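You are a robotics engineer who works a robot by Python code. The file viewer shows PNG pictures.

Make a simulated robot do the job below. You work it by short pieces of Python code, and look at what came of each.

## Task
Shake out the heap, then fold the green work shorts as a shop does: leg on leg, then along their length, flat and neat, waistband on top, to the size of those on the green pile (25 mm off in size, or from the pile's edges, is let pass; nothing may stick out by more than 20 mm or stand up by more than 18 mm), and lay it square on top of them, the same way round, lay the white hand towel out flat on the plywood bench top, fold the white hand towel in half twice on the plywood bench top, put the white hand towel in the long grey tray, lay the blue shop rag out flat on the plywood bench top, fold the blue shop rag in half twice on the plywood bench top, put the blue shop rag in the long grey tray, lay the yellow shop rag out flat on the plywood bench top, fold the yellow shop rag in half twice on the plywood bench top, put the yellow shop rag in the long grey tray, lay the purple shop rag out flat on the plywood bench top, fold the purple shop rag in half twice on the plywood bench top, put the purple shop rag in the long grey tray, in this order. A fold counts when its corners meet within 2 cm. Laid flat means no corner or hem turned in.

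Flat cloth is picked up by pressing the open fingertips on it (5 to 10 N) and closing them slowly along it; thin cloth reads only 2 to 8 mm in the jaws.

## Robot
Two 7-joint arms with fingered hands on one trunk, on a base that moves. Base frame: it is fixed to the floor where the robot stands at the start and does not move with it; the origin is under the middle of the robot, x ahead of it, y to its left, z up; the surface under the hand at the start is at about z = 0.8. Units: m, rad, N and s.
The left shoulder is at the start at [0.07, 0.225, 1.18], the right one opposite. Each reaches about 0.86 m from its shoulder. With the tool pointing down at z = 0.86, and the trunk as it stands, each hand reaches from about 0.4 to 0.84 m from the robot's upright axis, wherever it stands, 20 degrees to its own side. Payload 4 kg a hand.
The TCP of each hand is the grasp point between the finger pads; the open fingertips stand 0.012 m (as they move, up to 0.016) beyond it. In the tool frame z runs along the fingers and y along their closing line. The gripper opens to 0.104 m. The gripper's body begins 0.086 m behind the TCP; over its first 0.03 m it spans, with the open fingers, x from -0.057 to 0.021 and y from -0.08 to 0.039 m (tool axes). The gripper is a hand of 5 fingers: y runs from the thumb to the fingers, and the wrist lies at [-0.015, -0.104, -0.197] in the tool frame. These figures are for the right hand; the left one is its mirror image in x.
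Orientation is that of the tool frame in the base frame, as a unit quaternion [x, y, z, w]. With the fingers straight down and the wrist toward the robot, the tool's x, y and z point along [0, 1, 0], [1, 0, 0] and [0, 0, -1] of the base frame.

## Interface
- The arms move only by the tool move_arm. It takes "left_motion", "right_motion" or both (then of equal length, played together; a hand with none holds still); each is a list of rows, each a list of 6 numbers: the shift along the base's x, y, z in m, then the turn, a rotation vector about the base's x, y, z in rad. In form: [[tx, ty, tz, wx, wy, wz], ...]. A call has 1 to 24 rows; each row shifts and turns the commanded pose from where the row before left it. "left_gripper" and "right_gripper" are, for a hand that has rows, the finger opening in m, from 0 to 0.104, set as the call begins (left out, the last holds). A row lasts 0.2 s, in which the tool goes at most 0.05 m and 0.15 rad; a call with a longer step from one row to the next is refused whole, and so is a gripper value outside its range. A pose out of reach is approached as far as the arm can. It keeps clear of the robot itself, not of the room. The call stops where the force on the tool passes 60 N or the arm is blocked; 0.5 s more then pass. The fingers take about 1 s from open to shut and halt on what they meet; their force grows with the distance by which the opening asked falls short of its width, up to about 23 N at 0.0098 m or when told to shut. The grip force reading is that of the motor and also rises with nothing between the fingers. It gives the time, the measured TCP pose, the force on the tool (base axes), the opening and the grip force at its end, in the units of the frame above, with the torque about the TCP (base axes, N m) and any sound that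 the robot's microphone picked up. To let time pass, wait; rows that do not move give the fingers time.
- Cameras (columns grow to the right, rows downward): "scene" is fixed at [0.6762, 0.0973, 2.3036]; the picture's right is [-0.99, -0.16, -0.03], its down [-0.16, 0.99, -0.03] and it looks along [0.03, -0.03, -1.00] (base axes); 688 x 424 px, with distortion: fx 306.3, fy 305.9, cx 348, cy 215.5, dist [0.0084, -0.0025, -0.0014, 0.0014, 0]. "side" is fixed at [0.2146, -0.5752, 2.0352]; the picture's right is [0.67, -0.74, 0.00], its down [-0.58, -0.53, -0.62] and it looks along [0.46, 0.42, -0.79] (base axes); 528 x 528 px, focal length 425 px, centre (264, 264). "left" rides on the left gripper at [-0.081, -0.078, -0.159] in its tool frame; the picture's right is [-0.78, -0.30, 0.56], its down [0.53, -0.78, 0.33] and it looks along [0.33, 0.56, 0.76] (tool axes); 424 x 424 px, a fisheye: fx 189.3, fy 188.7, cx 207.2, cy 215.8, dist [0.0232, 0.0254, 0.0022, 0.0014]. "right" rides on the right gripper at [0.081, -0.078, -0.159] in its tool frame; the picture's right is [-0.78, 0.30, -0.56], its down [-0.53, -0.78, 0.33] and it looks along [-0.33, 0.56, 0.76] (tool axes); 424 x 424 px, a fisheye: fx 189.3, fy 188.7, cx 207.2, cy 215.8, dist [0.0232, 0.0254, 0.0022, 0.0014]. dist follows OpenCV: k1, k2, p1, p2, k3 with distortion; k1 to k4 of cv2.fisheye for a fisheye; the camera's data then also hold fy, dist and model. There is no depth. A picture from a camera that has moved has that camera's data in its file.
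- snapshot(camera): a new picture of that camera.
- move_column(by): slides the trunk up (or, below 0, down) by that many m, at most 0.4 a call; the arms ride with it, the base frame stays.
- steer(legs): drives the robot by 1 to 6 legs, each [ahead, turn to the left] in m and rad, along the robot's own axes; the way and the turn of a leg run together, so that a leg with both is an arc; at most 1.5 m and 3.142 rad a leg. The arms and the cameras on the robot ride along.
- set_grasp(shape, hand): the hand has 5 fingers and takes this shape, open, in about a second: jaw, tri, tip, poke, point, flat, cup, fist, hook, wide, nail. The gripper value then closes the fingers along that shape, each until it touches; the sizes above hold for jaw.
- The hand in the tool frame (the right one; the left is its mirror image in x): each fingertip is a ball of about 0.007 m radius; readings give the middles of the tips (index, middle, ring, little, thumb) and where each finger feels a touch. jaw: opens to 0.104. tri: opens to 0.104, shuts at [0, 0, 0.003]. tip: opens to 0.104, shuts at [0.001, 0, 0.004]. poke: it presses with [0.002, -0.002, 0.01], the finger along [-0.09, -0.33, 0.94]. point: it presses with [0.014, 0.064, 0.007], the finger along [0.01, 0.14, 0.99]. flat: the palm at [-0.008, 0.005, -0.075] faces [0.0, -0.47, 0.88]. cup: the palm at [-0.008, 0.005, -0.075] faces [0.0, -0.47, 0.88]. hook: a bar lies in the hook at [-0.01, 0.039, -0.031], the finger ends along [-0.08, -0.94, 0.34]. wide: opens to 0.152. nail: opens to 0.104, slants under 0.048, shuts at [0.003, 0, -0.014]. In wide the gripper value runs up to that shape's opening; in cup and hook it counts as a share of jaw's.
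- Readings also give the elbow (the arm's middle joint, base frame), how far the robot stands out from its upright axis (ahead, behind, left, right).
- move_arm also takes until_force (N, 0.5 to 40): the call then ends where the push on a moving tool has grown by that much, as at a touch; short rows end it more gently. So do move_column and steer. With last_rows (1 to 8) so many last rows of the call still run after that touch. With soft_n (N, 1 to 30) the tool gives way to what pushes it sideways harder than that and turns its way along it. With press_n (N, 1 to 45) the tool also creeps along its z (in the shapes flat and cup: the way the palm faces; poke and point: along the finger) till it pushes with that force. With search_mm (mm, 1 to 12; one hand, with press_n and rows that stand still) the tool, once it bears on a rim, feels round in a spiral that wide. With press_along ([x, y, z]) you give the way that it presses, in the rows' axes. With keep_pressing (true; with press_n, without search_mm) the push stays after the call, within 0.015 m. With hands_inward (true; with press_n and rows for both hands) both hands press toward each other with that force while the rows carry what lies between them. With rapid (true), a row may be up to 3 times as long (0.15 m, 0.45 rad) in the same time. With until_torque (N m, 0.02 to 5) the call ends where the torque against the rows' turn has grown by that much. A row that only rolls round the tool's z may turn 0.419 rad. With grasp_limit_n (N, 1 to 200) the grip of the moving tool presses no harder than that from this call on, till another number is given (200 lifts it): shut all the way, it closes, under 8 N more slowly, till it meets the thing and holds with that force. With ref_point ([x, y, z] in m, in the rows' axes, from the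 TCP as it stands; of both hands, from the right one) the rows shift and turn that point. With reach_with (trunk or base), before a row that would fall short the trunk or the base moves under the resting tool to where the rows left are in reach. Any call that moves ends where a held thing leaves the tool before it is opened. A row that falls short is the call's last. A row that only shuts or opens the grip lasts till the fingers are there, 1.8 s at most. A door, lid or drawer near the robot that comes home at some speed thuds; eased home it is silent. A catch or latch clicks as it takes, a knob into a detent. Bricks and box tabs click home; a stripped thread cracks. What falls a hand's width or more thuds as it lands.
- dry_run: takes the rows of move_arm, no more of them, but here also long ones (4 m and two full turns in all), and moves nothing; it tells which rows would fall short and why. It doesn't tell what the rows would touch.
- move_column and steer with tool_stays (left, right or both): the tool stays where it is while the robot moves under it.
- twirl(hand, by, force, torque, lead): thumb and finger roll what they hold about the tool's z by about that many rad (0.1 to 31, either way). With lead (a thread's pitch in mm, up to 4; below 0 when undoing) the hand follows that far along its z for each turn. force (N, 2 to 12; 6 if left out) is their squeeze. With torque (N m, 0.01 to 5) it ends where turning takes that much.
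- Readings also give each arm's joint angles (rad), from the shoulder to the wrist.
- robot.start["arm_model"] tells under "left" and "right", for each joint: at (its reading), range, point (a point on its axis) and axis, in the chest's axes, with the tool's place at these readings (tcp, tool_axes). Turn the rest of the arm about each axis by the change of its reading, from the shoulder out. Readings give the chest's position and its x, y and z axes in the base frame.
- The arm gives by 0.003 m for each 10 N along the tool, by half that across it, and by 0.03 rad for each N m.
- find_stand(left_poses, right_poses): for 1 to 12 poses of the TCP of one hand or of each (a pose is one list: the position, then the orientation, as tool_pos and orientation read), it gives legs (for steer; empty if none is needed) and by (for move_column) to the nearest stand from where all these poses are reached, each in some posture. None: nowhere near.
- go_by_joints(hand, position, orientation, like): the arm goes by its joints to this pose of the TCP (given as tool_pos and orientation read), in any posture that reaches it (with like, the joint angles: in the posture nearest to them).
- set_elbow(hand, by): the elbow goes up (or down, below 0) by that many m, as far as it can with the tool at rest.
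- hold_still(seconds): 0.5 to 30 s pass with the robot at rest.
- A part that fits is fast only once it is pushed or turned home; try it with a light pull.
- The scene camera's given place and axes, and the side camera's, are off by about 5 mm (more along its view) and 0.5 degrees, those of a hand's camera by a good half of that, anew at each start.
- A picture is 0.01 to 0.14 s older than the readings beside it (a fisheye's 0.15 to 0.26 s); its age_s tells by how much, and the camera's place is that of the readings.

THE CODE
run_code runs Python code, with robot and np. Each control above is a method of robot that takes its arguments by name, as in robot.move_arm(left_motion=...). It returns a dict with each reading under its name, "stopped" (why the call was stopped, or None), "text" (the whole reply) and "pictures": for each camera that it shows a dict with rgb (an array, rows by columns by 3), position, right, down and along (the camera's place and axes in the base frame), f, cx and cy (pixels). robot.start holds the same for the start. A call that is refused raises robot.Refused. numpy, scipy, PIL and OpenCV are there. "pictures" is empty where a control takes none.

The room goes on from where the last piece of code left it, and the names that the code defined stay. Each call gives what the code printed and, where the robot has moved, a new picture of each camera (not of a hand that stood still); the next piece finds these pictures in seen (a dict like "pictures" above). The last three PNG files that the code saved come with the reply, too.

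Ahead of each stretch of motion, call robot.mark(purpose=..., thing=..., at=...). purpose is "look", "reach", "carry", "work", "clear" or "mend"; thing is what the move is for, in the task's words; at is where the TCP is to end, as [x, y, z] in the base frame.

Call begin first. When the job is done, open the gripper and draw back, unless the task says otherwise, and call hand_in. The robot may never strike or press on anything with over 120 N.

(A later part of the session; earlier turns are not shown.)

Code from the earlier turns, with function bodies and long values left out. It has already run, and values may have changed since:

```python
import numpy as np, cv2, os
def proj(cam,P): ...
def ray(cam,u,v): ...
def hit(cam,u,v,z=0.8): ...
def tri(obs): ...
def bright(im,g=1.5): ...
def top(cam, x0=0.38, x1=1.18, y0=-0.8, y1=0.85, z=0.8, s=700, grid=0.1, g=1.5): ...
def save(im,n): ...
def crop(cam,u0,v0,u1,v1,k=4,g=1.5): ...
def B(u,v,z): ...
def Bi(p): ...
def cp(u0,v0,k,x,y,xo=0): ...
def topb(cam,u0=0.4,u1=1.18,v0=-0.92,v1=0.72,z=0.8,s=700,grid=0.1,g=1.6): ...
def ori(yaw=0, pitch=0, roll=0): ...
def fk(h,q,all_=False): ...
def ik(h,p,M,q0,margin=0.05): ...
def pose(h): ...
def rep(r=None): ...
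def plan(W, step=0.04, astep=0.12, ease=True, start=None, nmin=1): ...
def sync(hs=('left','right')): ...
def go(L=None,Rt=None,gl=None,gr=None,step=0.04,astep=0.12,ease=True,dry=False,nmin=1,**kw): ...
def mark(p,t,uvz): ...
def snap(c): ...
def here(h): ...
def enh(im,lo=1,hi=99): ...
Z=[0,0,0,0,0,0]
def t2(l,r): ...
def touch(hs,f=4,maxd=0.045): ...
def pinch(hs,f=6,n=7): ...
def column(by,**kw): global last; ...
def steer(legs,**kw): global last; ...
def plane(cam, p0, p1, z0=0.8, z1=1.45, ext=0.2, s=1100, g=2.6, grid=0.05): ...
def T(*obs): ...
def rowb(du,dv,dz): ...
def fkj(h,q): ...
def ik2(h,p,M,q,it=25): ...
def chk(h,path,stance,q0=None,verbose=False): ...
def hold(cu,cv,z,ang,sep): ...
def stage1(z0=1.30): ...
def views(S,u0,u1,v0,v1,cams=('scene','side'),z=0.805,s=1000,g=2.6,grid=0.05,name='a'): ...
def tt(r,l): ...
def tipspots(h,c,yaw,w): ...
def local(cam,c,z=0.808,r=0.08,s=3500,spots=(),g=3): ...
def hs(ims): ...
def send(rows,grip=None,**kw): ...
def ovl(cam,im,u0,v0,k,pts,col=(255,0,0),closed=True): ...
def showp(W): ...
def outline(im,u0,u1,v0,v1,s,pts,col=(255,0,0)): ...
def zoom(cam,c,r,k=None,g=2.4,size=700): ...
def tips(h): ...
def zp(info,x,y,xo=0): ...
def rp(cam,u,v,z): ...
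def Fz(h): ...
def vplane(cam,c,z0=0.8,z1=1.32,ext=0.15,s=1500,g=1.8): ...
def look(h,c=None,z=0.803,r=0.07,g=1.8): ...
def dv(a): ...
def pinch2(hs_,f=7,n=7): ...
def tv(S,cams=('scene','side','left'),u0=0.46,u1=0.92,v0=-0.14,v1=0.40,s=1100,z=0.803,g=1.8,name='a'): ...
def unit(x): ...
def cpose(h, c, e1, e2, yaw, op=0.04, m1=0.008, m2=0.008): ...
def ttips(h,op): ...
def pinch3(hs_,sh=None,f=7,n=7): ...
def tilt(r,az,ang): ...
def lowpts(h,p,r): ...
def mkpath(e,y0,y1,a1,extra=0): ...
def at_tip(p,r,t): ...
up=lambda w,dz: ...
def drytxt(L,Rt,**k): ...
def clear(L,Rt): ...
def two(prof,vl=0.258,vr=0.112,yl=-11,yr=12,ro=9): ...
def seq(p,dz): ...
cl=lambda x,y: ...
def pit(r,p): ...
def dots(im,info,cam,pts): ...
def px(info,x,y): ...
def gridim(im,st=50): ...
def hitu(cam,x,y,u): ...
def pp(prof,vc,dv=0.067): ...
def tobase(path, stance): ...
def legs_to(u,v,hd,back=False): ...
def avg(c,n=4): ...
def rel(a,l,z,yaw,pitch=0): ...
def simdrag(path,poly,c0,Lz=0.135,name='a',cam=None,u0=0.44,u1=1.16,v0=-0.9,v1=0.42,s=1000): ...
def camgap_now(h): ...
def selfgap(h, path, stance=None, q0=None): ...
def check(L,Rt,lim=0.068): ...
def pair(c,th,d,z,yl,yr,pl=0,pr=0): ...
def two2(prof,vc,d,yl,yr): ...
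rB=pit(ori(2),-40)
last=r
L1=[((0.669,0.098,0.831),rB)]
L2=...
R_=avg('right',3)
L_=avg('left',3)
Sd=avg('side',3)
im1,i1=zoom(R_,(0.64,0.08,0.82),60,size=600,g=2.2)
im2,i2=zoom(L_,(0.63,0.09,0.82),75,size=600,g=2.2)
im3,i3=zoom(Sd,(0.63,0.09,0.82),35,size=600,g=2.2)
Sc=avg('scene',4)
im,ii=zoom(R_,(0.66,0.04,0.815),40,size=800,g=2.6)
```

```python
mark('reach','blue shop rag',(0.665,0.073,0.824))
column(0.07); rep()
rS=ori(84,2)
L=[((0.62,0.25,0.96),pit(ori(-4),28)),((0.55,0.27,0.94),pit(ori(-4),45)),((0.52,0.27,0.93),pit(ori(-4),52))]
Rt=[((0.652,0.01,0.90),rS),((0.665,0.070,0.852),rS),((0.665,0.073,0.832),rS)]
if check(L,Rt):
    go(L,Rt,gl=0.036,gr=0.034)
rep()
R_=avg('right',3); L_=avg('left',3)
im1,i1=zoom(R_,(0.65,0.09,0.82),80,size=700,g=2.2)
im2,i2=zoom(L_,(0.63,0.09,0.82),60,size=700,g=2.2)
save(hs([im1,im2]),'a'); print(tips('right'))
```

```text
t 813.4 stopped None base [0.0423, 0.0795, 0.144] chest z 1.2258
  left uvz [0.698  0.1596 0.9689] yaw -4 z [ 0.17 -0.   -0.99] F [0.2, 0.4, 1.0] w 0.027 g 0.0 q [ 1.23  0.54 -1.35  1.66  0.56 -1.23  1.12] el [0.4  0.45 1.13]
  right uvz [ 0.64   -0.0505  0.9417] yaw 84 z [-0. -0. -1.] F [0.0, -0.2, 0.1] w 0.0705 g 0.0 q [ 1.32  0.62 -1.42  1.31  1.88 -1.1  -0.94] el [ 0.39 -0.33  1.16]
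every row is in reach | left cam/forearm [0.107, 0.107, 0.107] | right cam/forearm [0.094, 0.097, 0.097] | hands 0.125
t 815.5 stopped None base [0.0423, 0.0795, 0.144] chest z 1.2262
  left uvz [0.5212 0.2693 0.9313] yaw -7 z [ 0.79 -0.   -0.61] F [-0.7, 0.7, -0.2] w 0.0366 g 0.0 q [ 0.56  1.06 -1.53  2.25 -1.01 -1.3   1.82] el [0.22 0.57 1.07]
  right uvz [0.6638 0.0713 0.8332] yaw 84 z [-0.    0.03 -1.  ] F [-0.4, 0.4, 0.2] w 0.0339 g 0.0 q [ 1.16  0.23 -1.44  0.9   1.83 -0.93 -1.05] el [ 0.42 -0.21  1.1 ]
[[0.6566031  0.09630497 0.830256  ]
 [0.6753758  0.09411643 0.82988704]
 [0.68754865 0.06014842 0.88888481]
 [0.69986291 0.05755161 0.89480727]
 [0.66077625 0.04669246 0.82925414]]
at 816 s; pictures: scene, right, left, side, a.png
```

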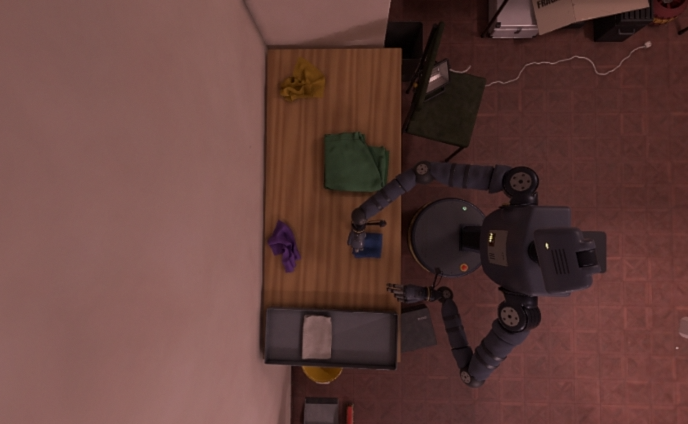

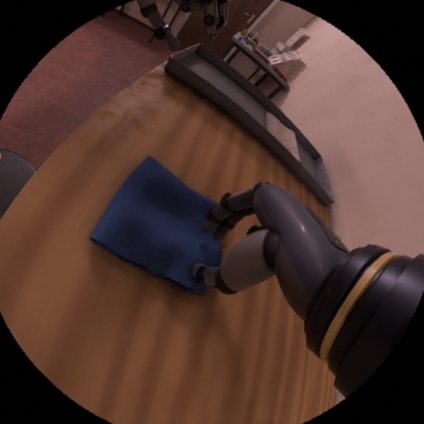

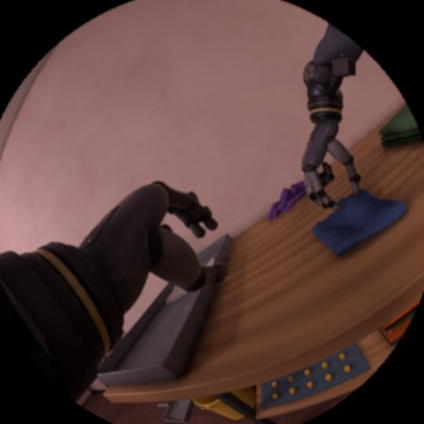

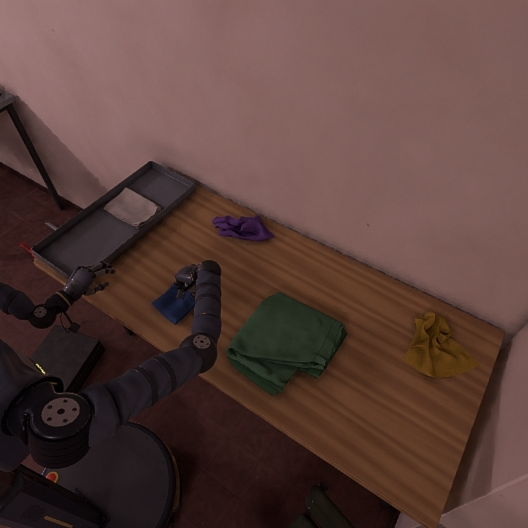

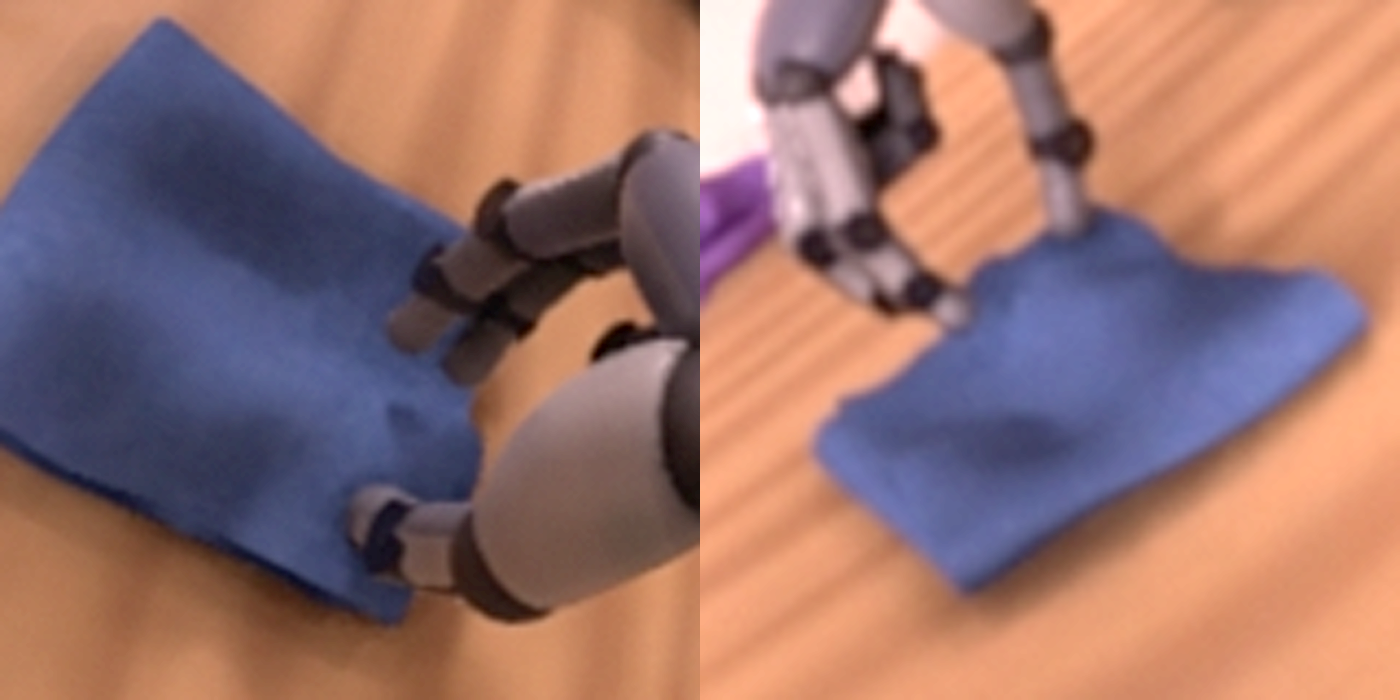

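```python
mark('work','blue shop rag',(0.665,0.089,0.817))
send({'right':[rowb(0,0,-0.006),rowb(0,0,-0.005),Z,Z,Z]},press_n=3)
rep(); print(tips('right')[[0,1,4]], last.get('right_ft_torque'))
send({'right':[rowb(0,0.008,0),rowb(0,0.007,0),Z]},{'right':0.064},press_n=3)
rep(); print(tips('right')[[0,1,4]], last.get('right_ft_torque'))
R_=avg('right',3); L_=avg('left',3); Sd=avg('side',3)
im1,i1=zoom(R_,(0.65,0.09,0.82),90,size=600,g=2.2)
im2,i2=zoom(L_,(0.63,0.09,0.82),60,size=600,g=2.2)
im3,i3=zoom(Sd,(0.63,0.09,0.82),35,size=600,g=2.2)
save(hs([im1,im2,im3]),'a')
```

```text
t 816.7 stopped None base [0.0423, 0.0795, 0.144] chest z 1.2278
  left uvz [0.5211 0.2698 0.9312] yaw -7 z [ 0.79 -0.   -0.61] F [-0.5, -0.5, -0.4] w 0.0366 g 0.1 q [ 0.56  1.06 -1.53  2.25 -1.   -1.3   1.82] el [0.22 0.57 1.07]
  right uvz [0.6649 0.0735 0.8165] yaw 84 z [-0.    0.03 -1.  ] F [-0.4, -0.4, 1.6] w 0.0339 g 0.0 q [ 1.14  0.21 -1.43  0.84  1.83 -0.93 -1.1 ] el [ 0.42 -0.21  1.09]
[[0.65773782 0.09845959 0.813556  ]
 [0.67651052 0.09627105 0.81318704]
 [0.66191098 0.04884708 0.81255414]] [-0.01, -0.05, 0.03]
t 817.9 stopped None base [0.0423, 0.0795, 0.144] chest z 1.2278
  left uvz [0.5209 0.2696 0.9313] yaw -7 z [ 0.79 -0.   -0.61] F [0.7, -0.2, 0.7] w 0.0366 g 0.1 q [ 0.56  1.06 -1.53  2.25 -1.   -1.3   1.82] el [0.22 0.57 1.07]
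  right uvz [0.6652 0.0877 0.8154] yaw 84 z [-0.    0.03 -1.  ] F [0.3, -1.1, 1.8] w 0.0589 g 5.5 q [ 1.14  0.17 -1.43  0.81  1.82 -0.92 -1.09] el [ 0.42 -0.19  1.09]
[[0.66127963 0.12209519 0.81234015]
 [0.67752627 0.12166797 0.81252508]
 [0.66077443 0.05025097 0.81106628]] [-0.08, 0.01, 0.0]
at 818 s; pictures: scene, right, side, a.png
```

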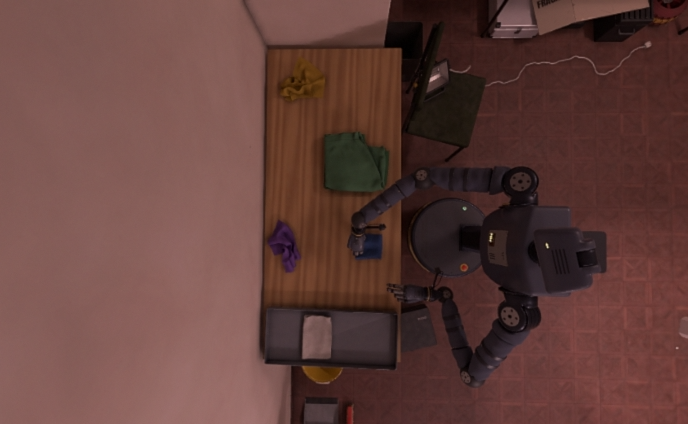

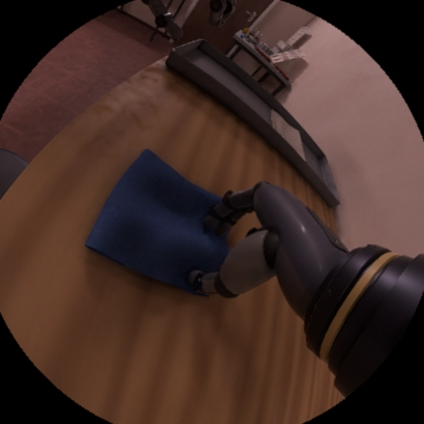

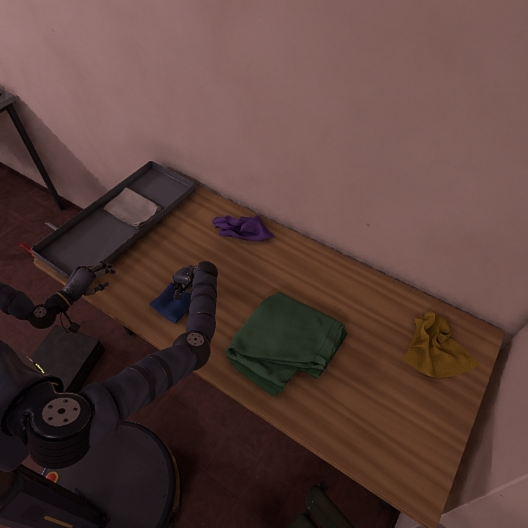

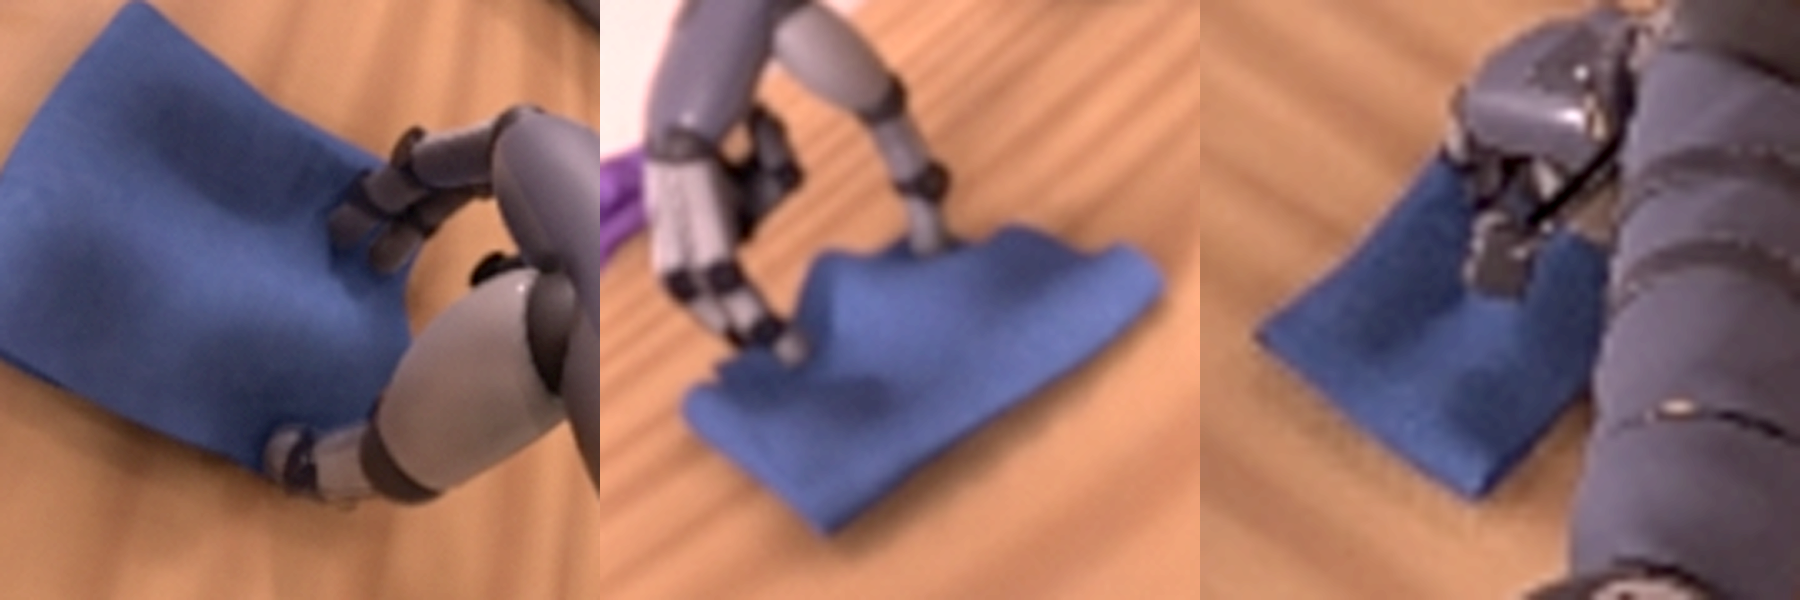

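```python
Rt=[((0.665,0.088,0.835),rS),((0.645,0.095,0.85),ori(84)),((0.632,0.10,0.85),ori(84))]
mark('clear','blue shop rag',(0.632,0.10,0.85))
if check(None,Rt): go(None,Rt,step=0.02)
rep()
R_=avg('right',3); L_=avg('left',3); Sd=avg('side',3); Sc=avg('scene',3)
im1,i1=zoom(R_,(0.65,0.10,0.82),90,size=600,g=2.2)
im2,i2=zoom(L_,(0.63,0.10,0.82),60,size=600,g=2.2)
im3,i3=zoom(Sd,(0.63,0.10,0.82),35,size=600,g=2.2)
save(hs([im1,im2,im3]),'a')
tv({'scene':Sc,'left':L_,'right':R_},cams=('scene','left','right'),u0=0.52,u1=0.74,v0=-0.01,v1=0.21,s=2600,z=0.812,name='b',g=2.2)
```

```text
every row is in reach | right cam/forearm [0.098, 0.101, 0.102] | hands 0.147
t 819.7 stopped None base [0.0423, 0.0795, 0.144] chest z 1.2278
  left uvz [0.5213 0.2698 0.9311] yaw -7 z [ 0.79 -0.   -0.61] F [0.1, 0.4, 0.8] w 0.0366 g 0.0 q [ 0.57  1.06 -1.53  2.25 -1.   -1.3   1.82] el [0.22 0.57 1.07]
  right uvz [0.6314 0.0993 0.8499] yaw 84 z [ 0. -0. -1.] F [0.7, -0.9, -0.4] w 0.0631 g 0.2 q [ 1.19  0.26 -1.49  1.12  1.7  -0.89 -0.8 ] el [ 0.42 -0.22  1.11]
at 820 s; pictures: scene, right, side, a.png, b.png
```

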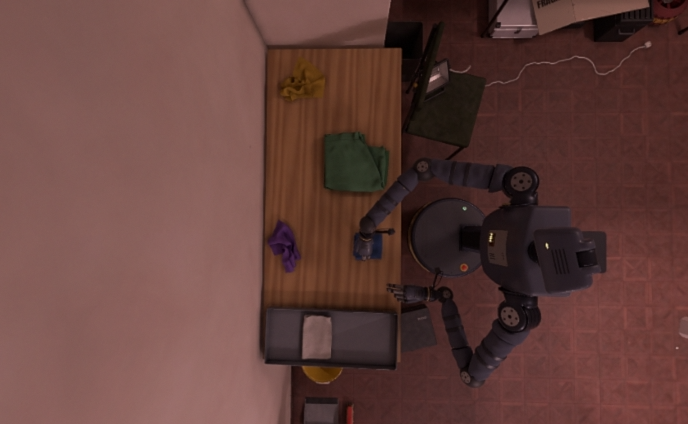

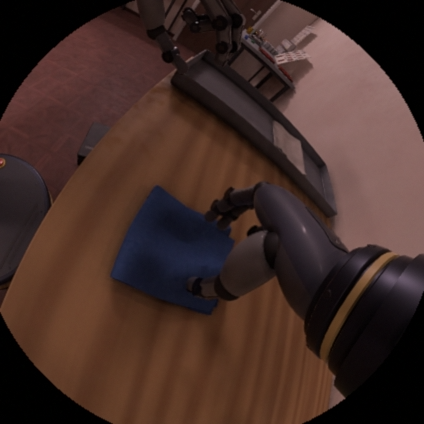

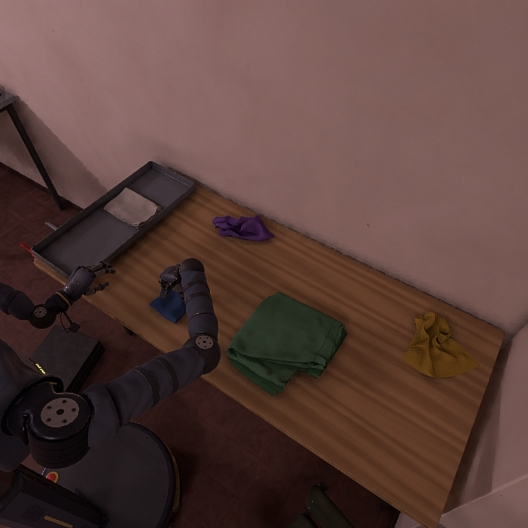

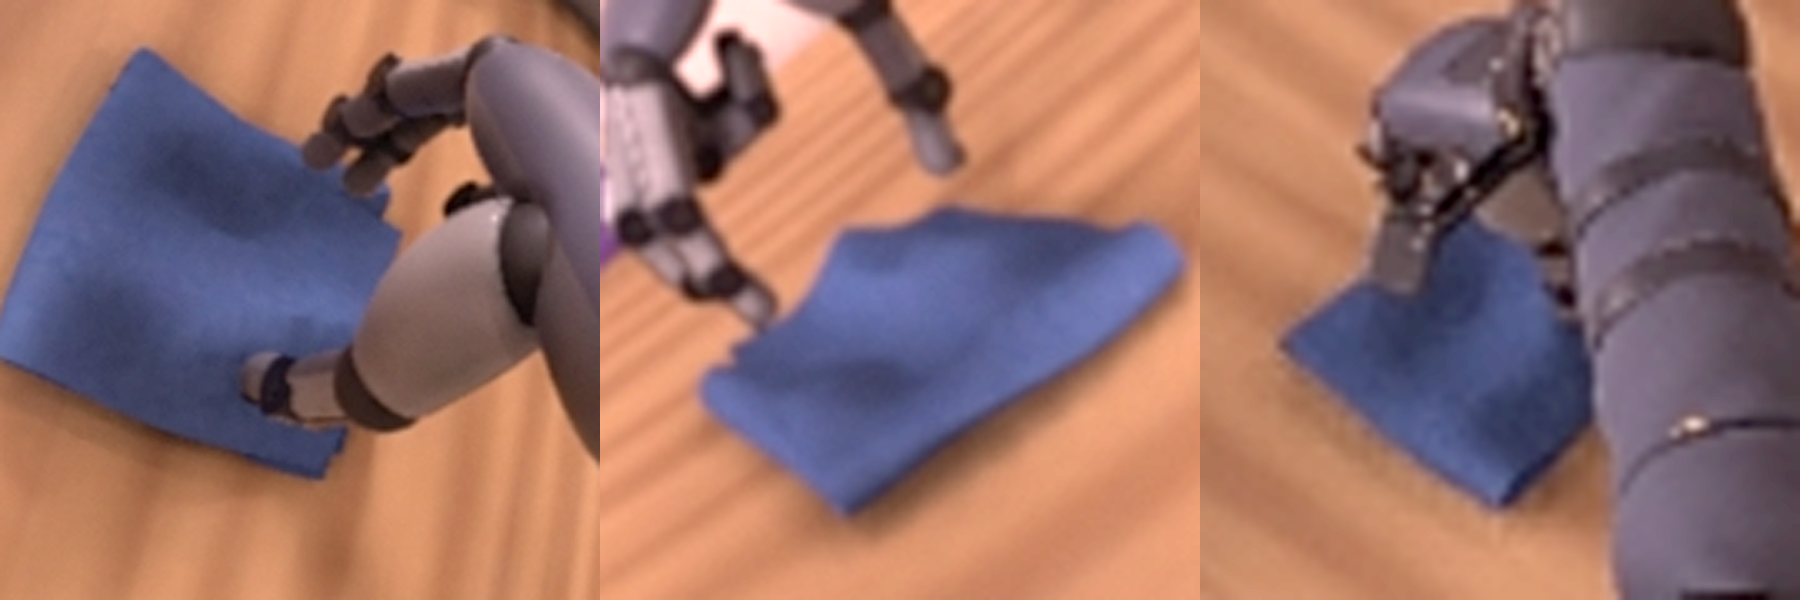

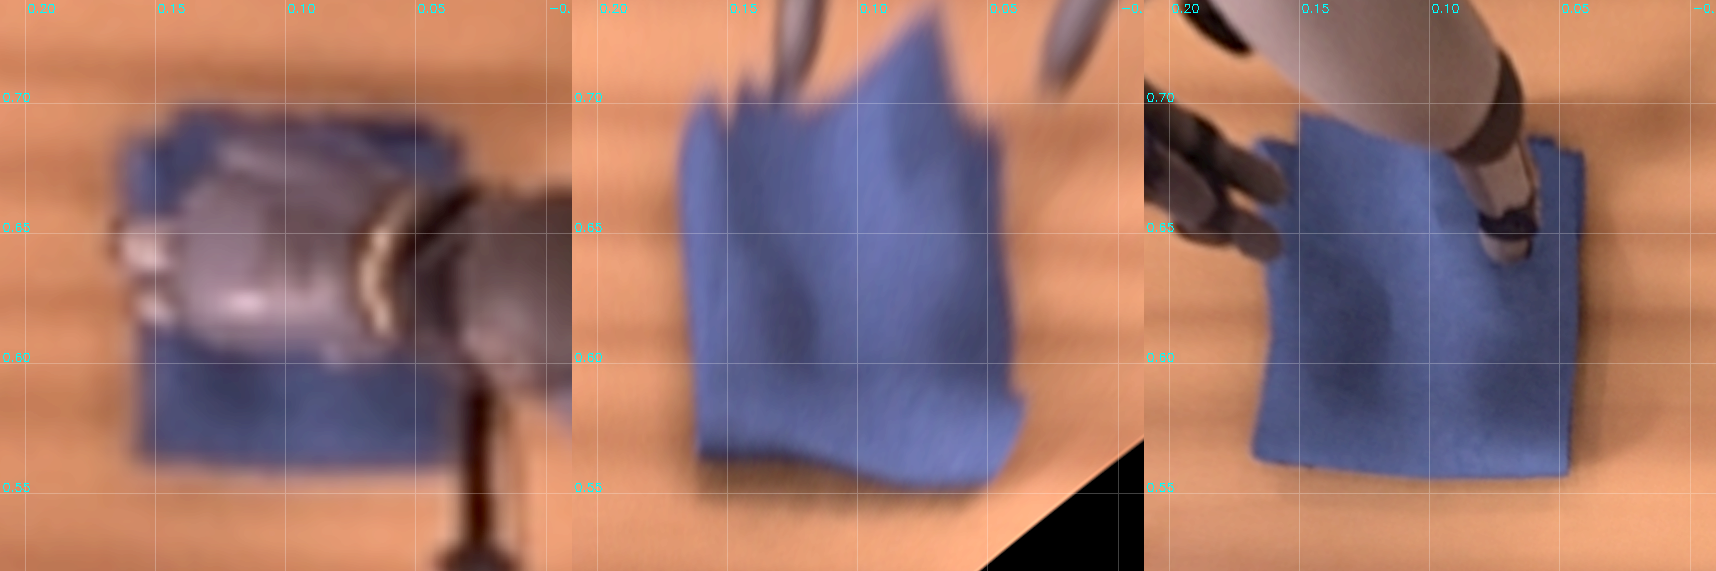

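```python
mark('work','blue shop rag',(0.668,0.070,0.816))
rS=ori(84,3)
Rt=[((0.660,0.072,0.850),rS),((0.668,0.070,0.838),rS),((0.668,0.070,0.822),rS)]
if check(None,Rt): go(None,Rt,gr=0.022,step=0.015)
send({'right':[rowb(0,0,-0.004),Z,Z,Z]},press_n=5)
rep(); print(tips('right')[[0,1,4]])
R_=avg('right',3); L_=avg('left',3); Sd=avg('side',3); Sc=avg('scene',3)
im1,i1=zoom(R_,(0.65,0.10,0.82),90,size=600,g=2.2)
im2,i2=zoom(L_,(0.63,0.10,0.82),60,size=600,g=2.2)
im3,i3=zoom(Sd,(0.63,0.10,0.82),35,size=600,g=2.2)
save(hs([im1,im2,im3]),'a')
tv({'scene':Sc,'left':L_,'right':R_},cams=('scene','left','right'),u0=0.52,u1=0.74,v0=-0.01,v1=0.21,s=2600,z=0.812,name='b',g=2.2)
```

```text
every row is in reach | right cam/forearm [0.098, 0.096, 0.096] | hands 0.159
t 822.7 stopped None base [0.0423, 0.0795, 0.144] chest z 1.2282
  left uvz [0.521  0.2698 0.9312] yaw -7 z [ 0.79 -0.   -0.61] F [-0.4, -0.1, 0.9] w 0.0366 g 0.0 q [ 0.56  1.06 -1.53  2.24 -1.01 -1.3   1.82] el [0.22 0.57 1.08]
  right uvz [0.6673 0.0706 0.8172] yaw 84 z [ 0.01  0.05 -1.  ] F [0.1, 0.7, 2.7] w 0.0214 g 0.0 q [ 1.12  0.21 -1.4   0.83  1.84 -0.92 -1.13] el [ 0.42 -0.21  1.09]
[[0.66033095 0.08932706 0.81403267]
 [0.67804678 0.08759543 0.81429896]
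 [0.66522973 0.05194778 0.81368371]]
at 823 s; pictures: scene, right, side, a.png, b.png
```

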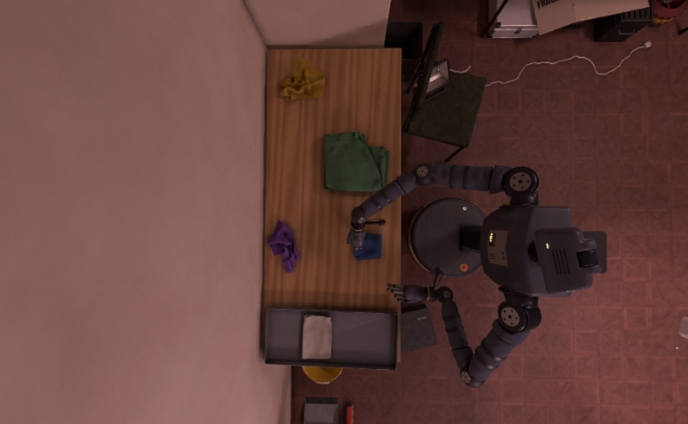

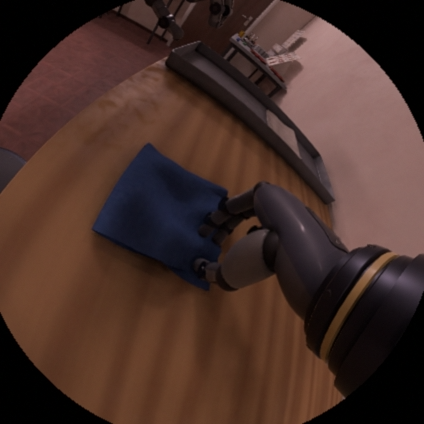

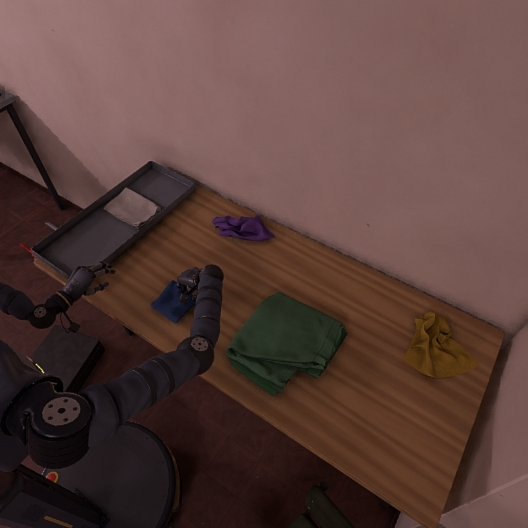

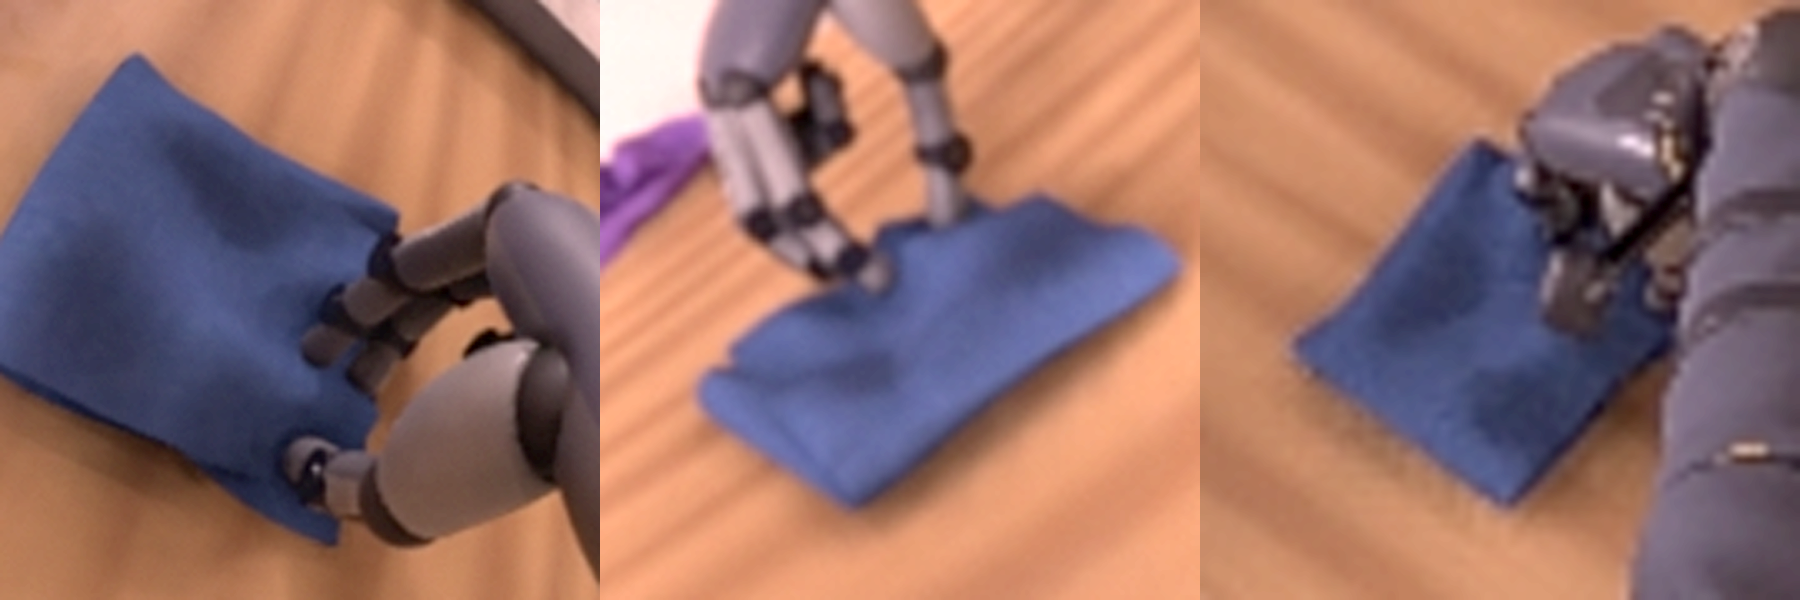

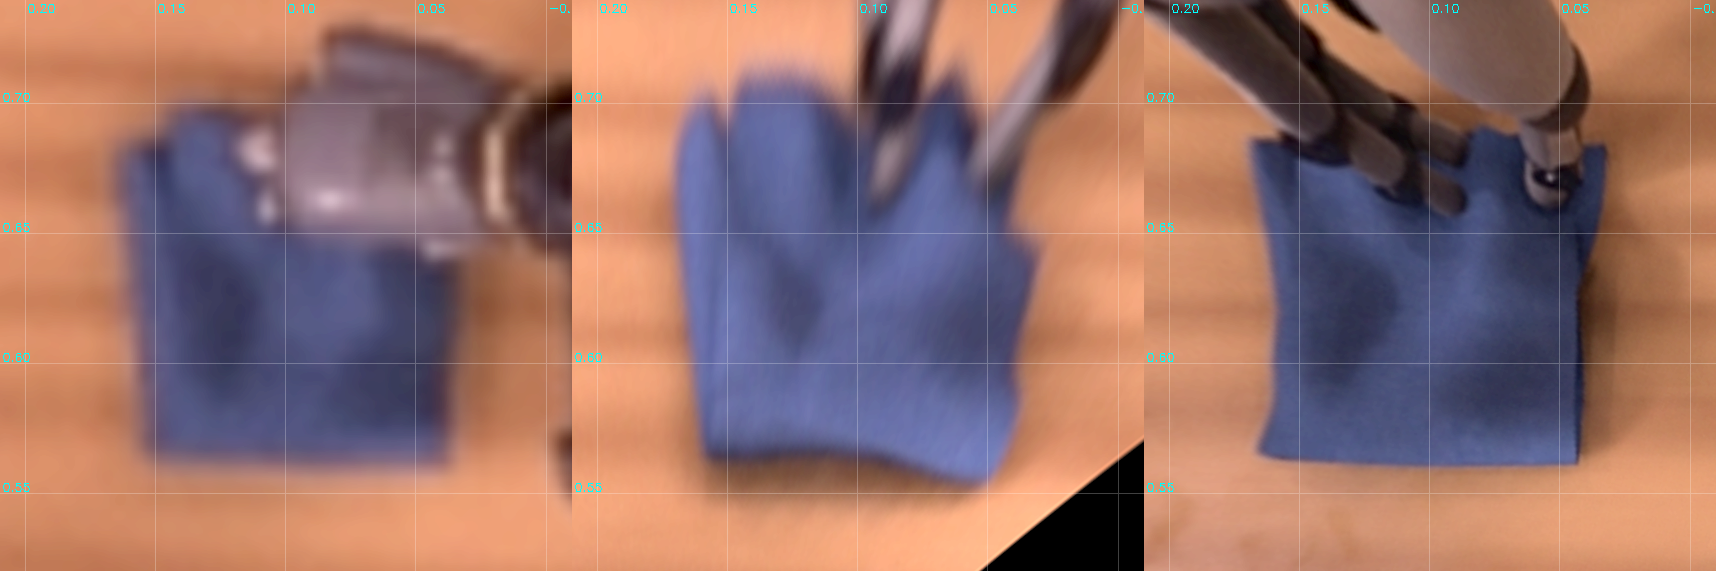

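```python
mark('reach','blue shop rag',(0.648,0.112,0.817))
Rt=[((0.667,0.072,0.838),rS),((0.655,0.100,0.846),ori(84)),((0.648,0.112,0.836),ori(84)),((0.648,0.112,0.823),ori(84))]
if check(None,Rt):
    go(None,Rt[:1],step=0.02)
    go(None,Rt[1:],gr=0.036,step=0.02)
send({'right':[rowb(0,0,-0.004),Z,Z]},press_n=3.5)
rep(); print(tips('right')[[0,1,4]])
rV=pit(ori(-4),80)
z0=pose('right')[0][2] if isinstance(pose('right'),tuple) else None
print(pose('right'))
R_=avg('right',3); Sc=avg('scene',3); L_=avg('left',3)
tv({'scene':Sc,'left':L_,'right':R_},cams=('scene','left','right'),u0=0.52,u1=0.74,v0=-0.01,v1=0.21,s=2600,z=0.812,name='b',g=2.2)
```

```text
every row is in reach | right cam/forearm [0.097, 0.099, 0.1, 0.1] | hands 0.153
t 826.1 stopped None base [0.0423, 0.0795, 0.144] chest z 1.2282
  left uvz [0.5211 0.2698 0.9312] yaw -7 z [ 0.79 -0.   -0.61] F [-0.5, -0.3, 0.5] w 0.0366 g 0.2 q [ 0.56  1.06 -1.53  2.25 -1.01 -1.3   1.82] el [0.22 0.57 1.08]
  right uvz [0.6483 0.111  0.8152] yaw 84 z [ 0.  0. -1.] F [-0.4, 0.6, 3.0] w 0.0365 g 0.1 q [ 1.13  0.15 -1.45  0.88  1.73 -0.9  -0.97] el [ 0.42 -0.18  1.09]
[[0.64364984 0.13661128 0.81104966]
 [0.65921928 0.13455154 0.81144955]
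 [0.64582112 0.08518979 0.81254824]]
(array([0.6244, 0.2066, 0.8152]), Rotation.from_matrix(array([[-9.99032469e-01, -4.39786703e-02, -4.39786703e-05],
                            [-4.39786703e-02,  9.99030470e-01,  1.99903047e-03],
                            [-4.39786703e-05,  1.99903047e-03, -9.99998001e-01]])))
at 826 s; pictures: scene, right, side, b.png
```

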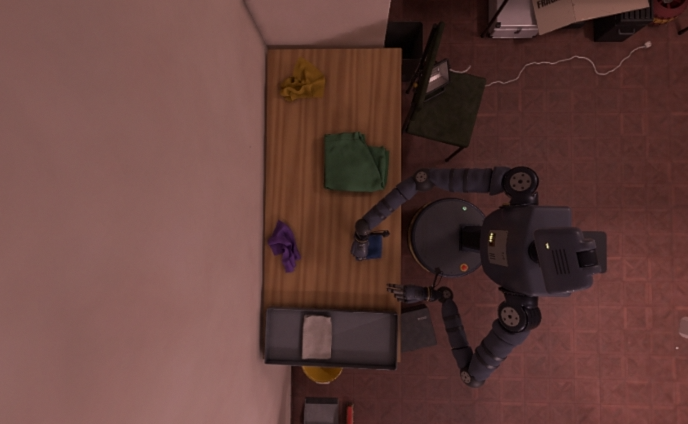

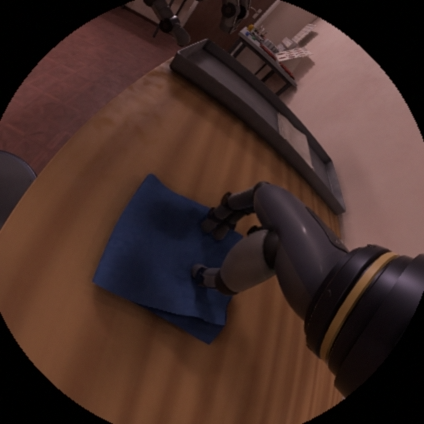

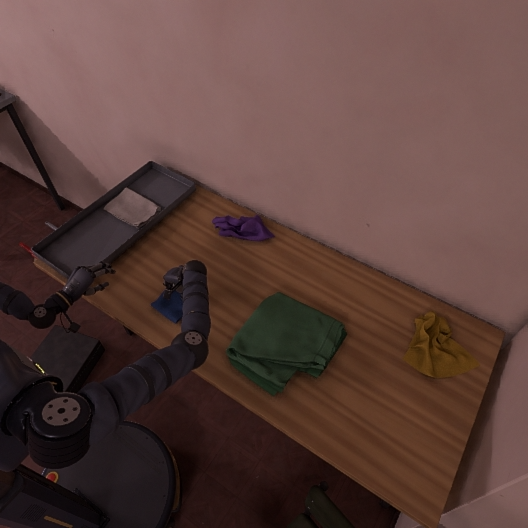

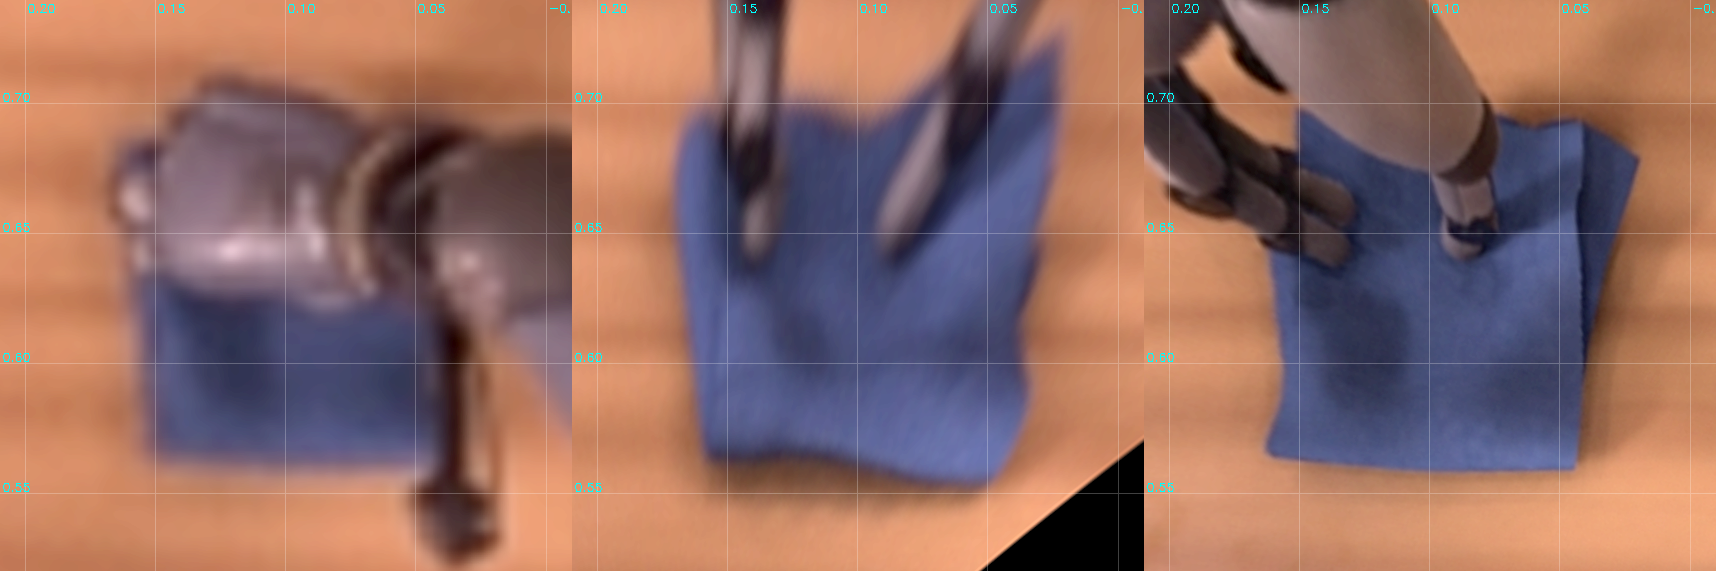

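```python
im1,i1=zoom(R_,(0.67,0.04,0.815),45,size=800,g=2.6)
im2,i2=zoom(L_,(0.66,0.06,0.82),32,size=800,g=2.6)
save(hs([im1,im2]),'a')
```

```text
at 826 s; pictures: a.png
```

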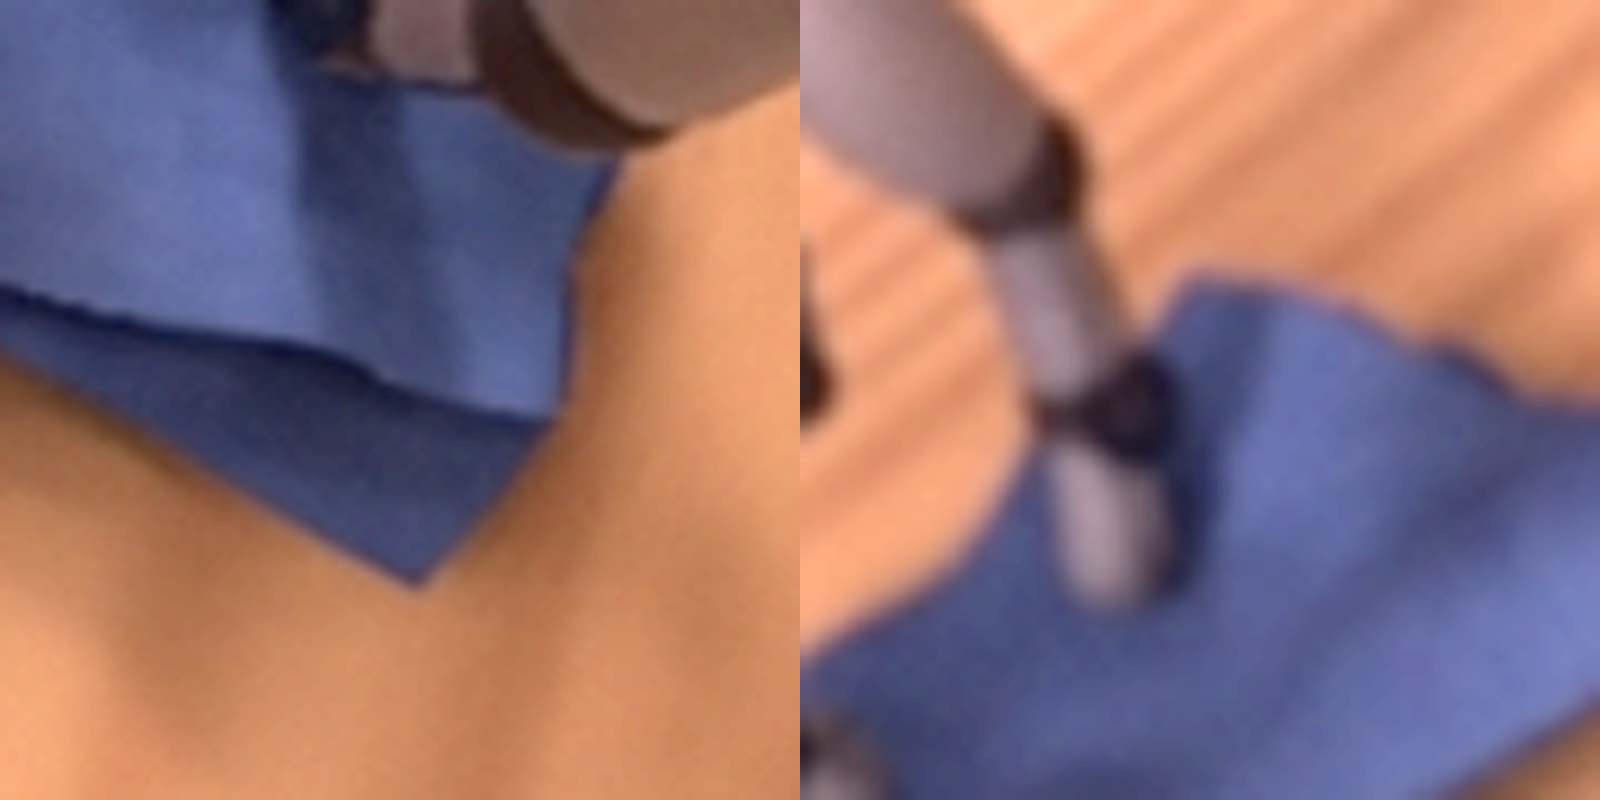

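```python
print('top',T((R_,)+tuple(px(i1,560,420)),(L_,)+tuple(px(i2,385,270))), 'lower',Bi(hit(R_,*px(i1,418,590),0.806)))
mark('mend','blue shop rag',(0.62,0.112,0.86))
Rt=[((0.648,0.111,0.835),ori(84)),((0.62,0.112,0.86),ori(84))]
if check(None,Rt): go(None,Rt,step=0.02)
R_=avg('right',3); Sc=avg('scene',3); L_=avg('left',3)
tv({'scene':Sc,'left':L_,'right':R_},cams=('scene','left','right'),u0=0.52,u1=0.74,v0=-0.01,v1=0.21,s=2600,z=0.812,name='b',g=2.2)
im1,i1=zoom(R_,(0.67,0.06,0.815),55,size=800,g=2.6)
im2,i2=zoom(L_,(0.64,0.09,0.82),55,size=800,g=2.6)
save(hs([im1,im2]),'a')
```

```text
top (array([0.6797, 0.0422, 0.8301]), array([0.0012, 0.0012])) lower [0.68331484 0.0184616  0.806     ]
every row is in reach | right cam/forearm [0.1, 0.103] | hands 0.128
at 828 s; pictures: scene, right, side, b.png, a.png
```

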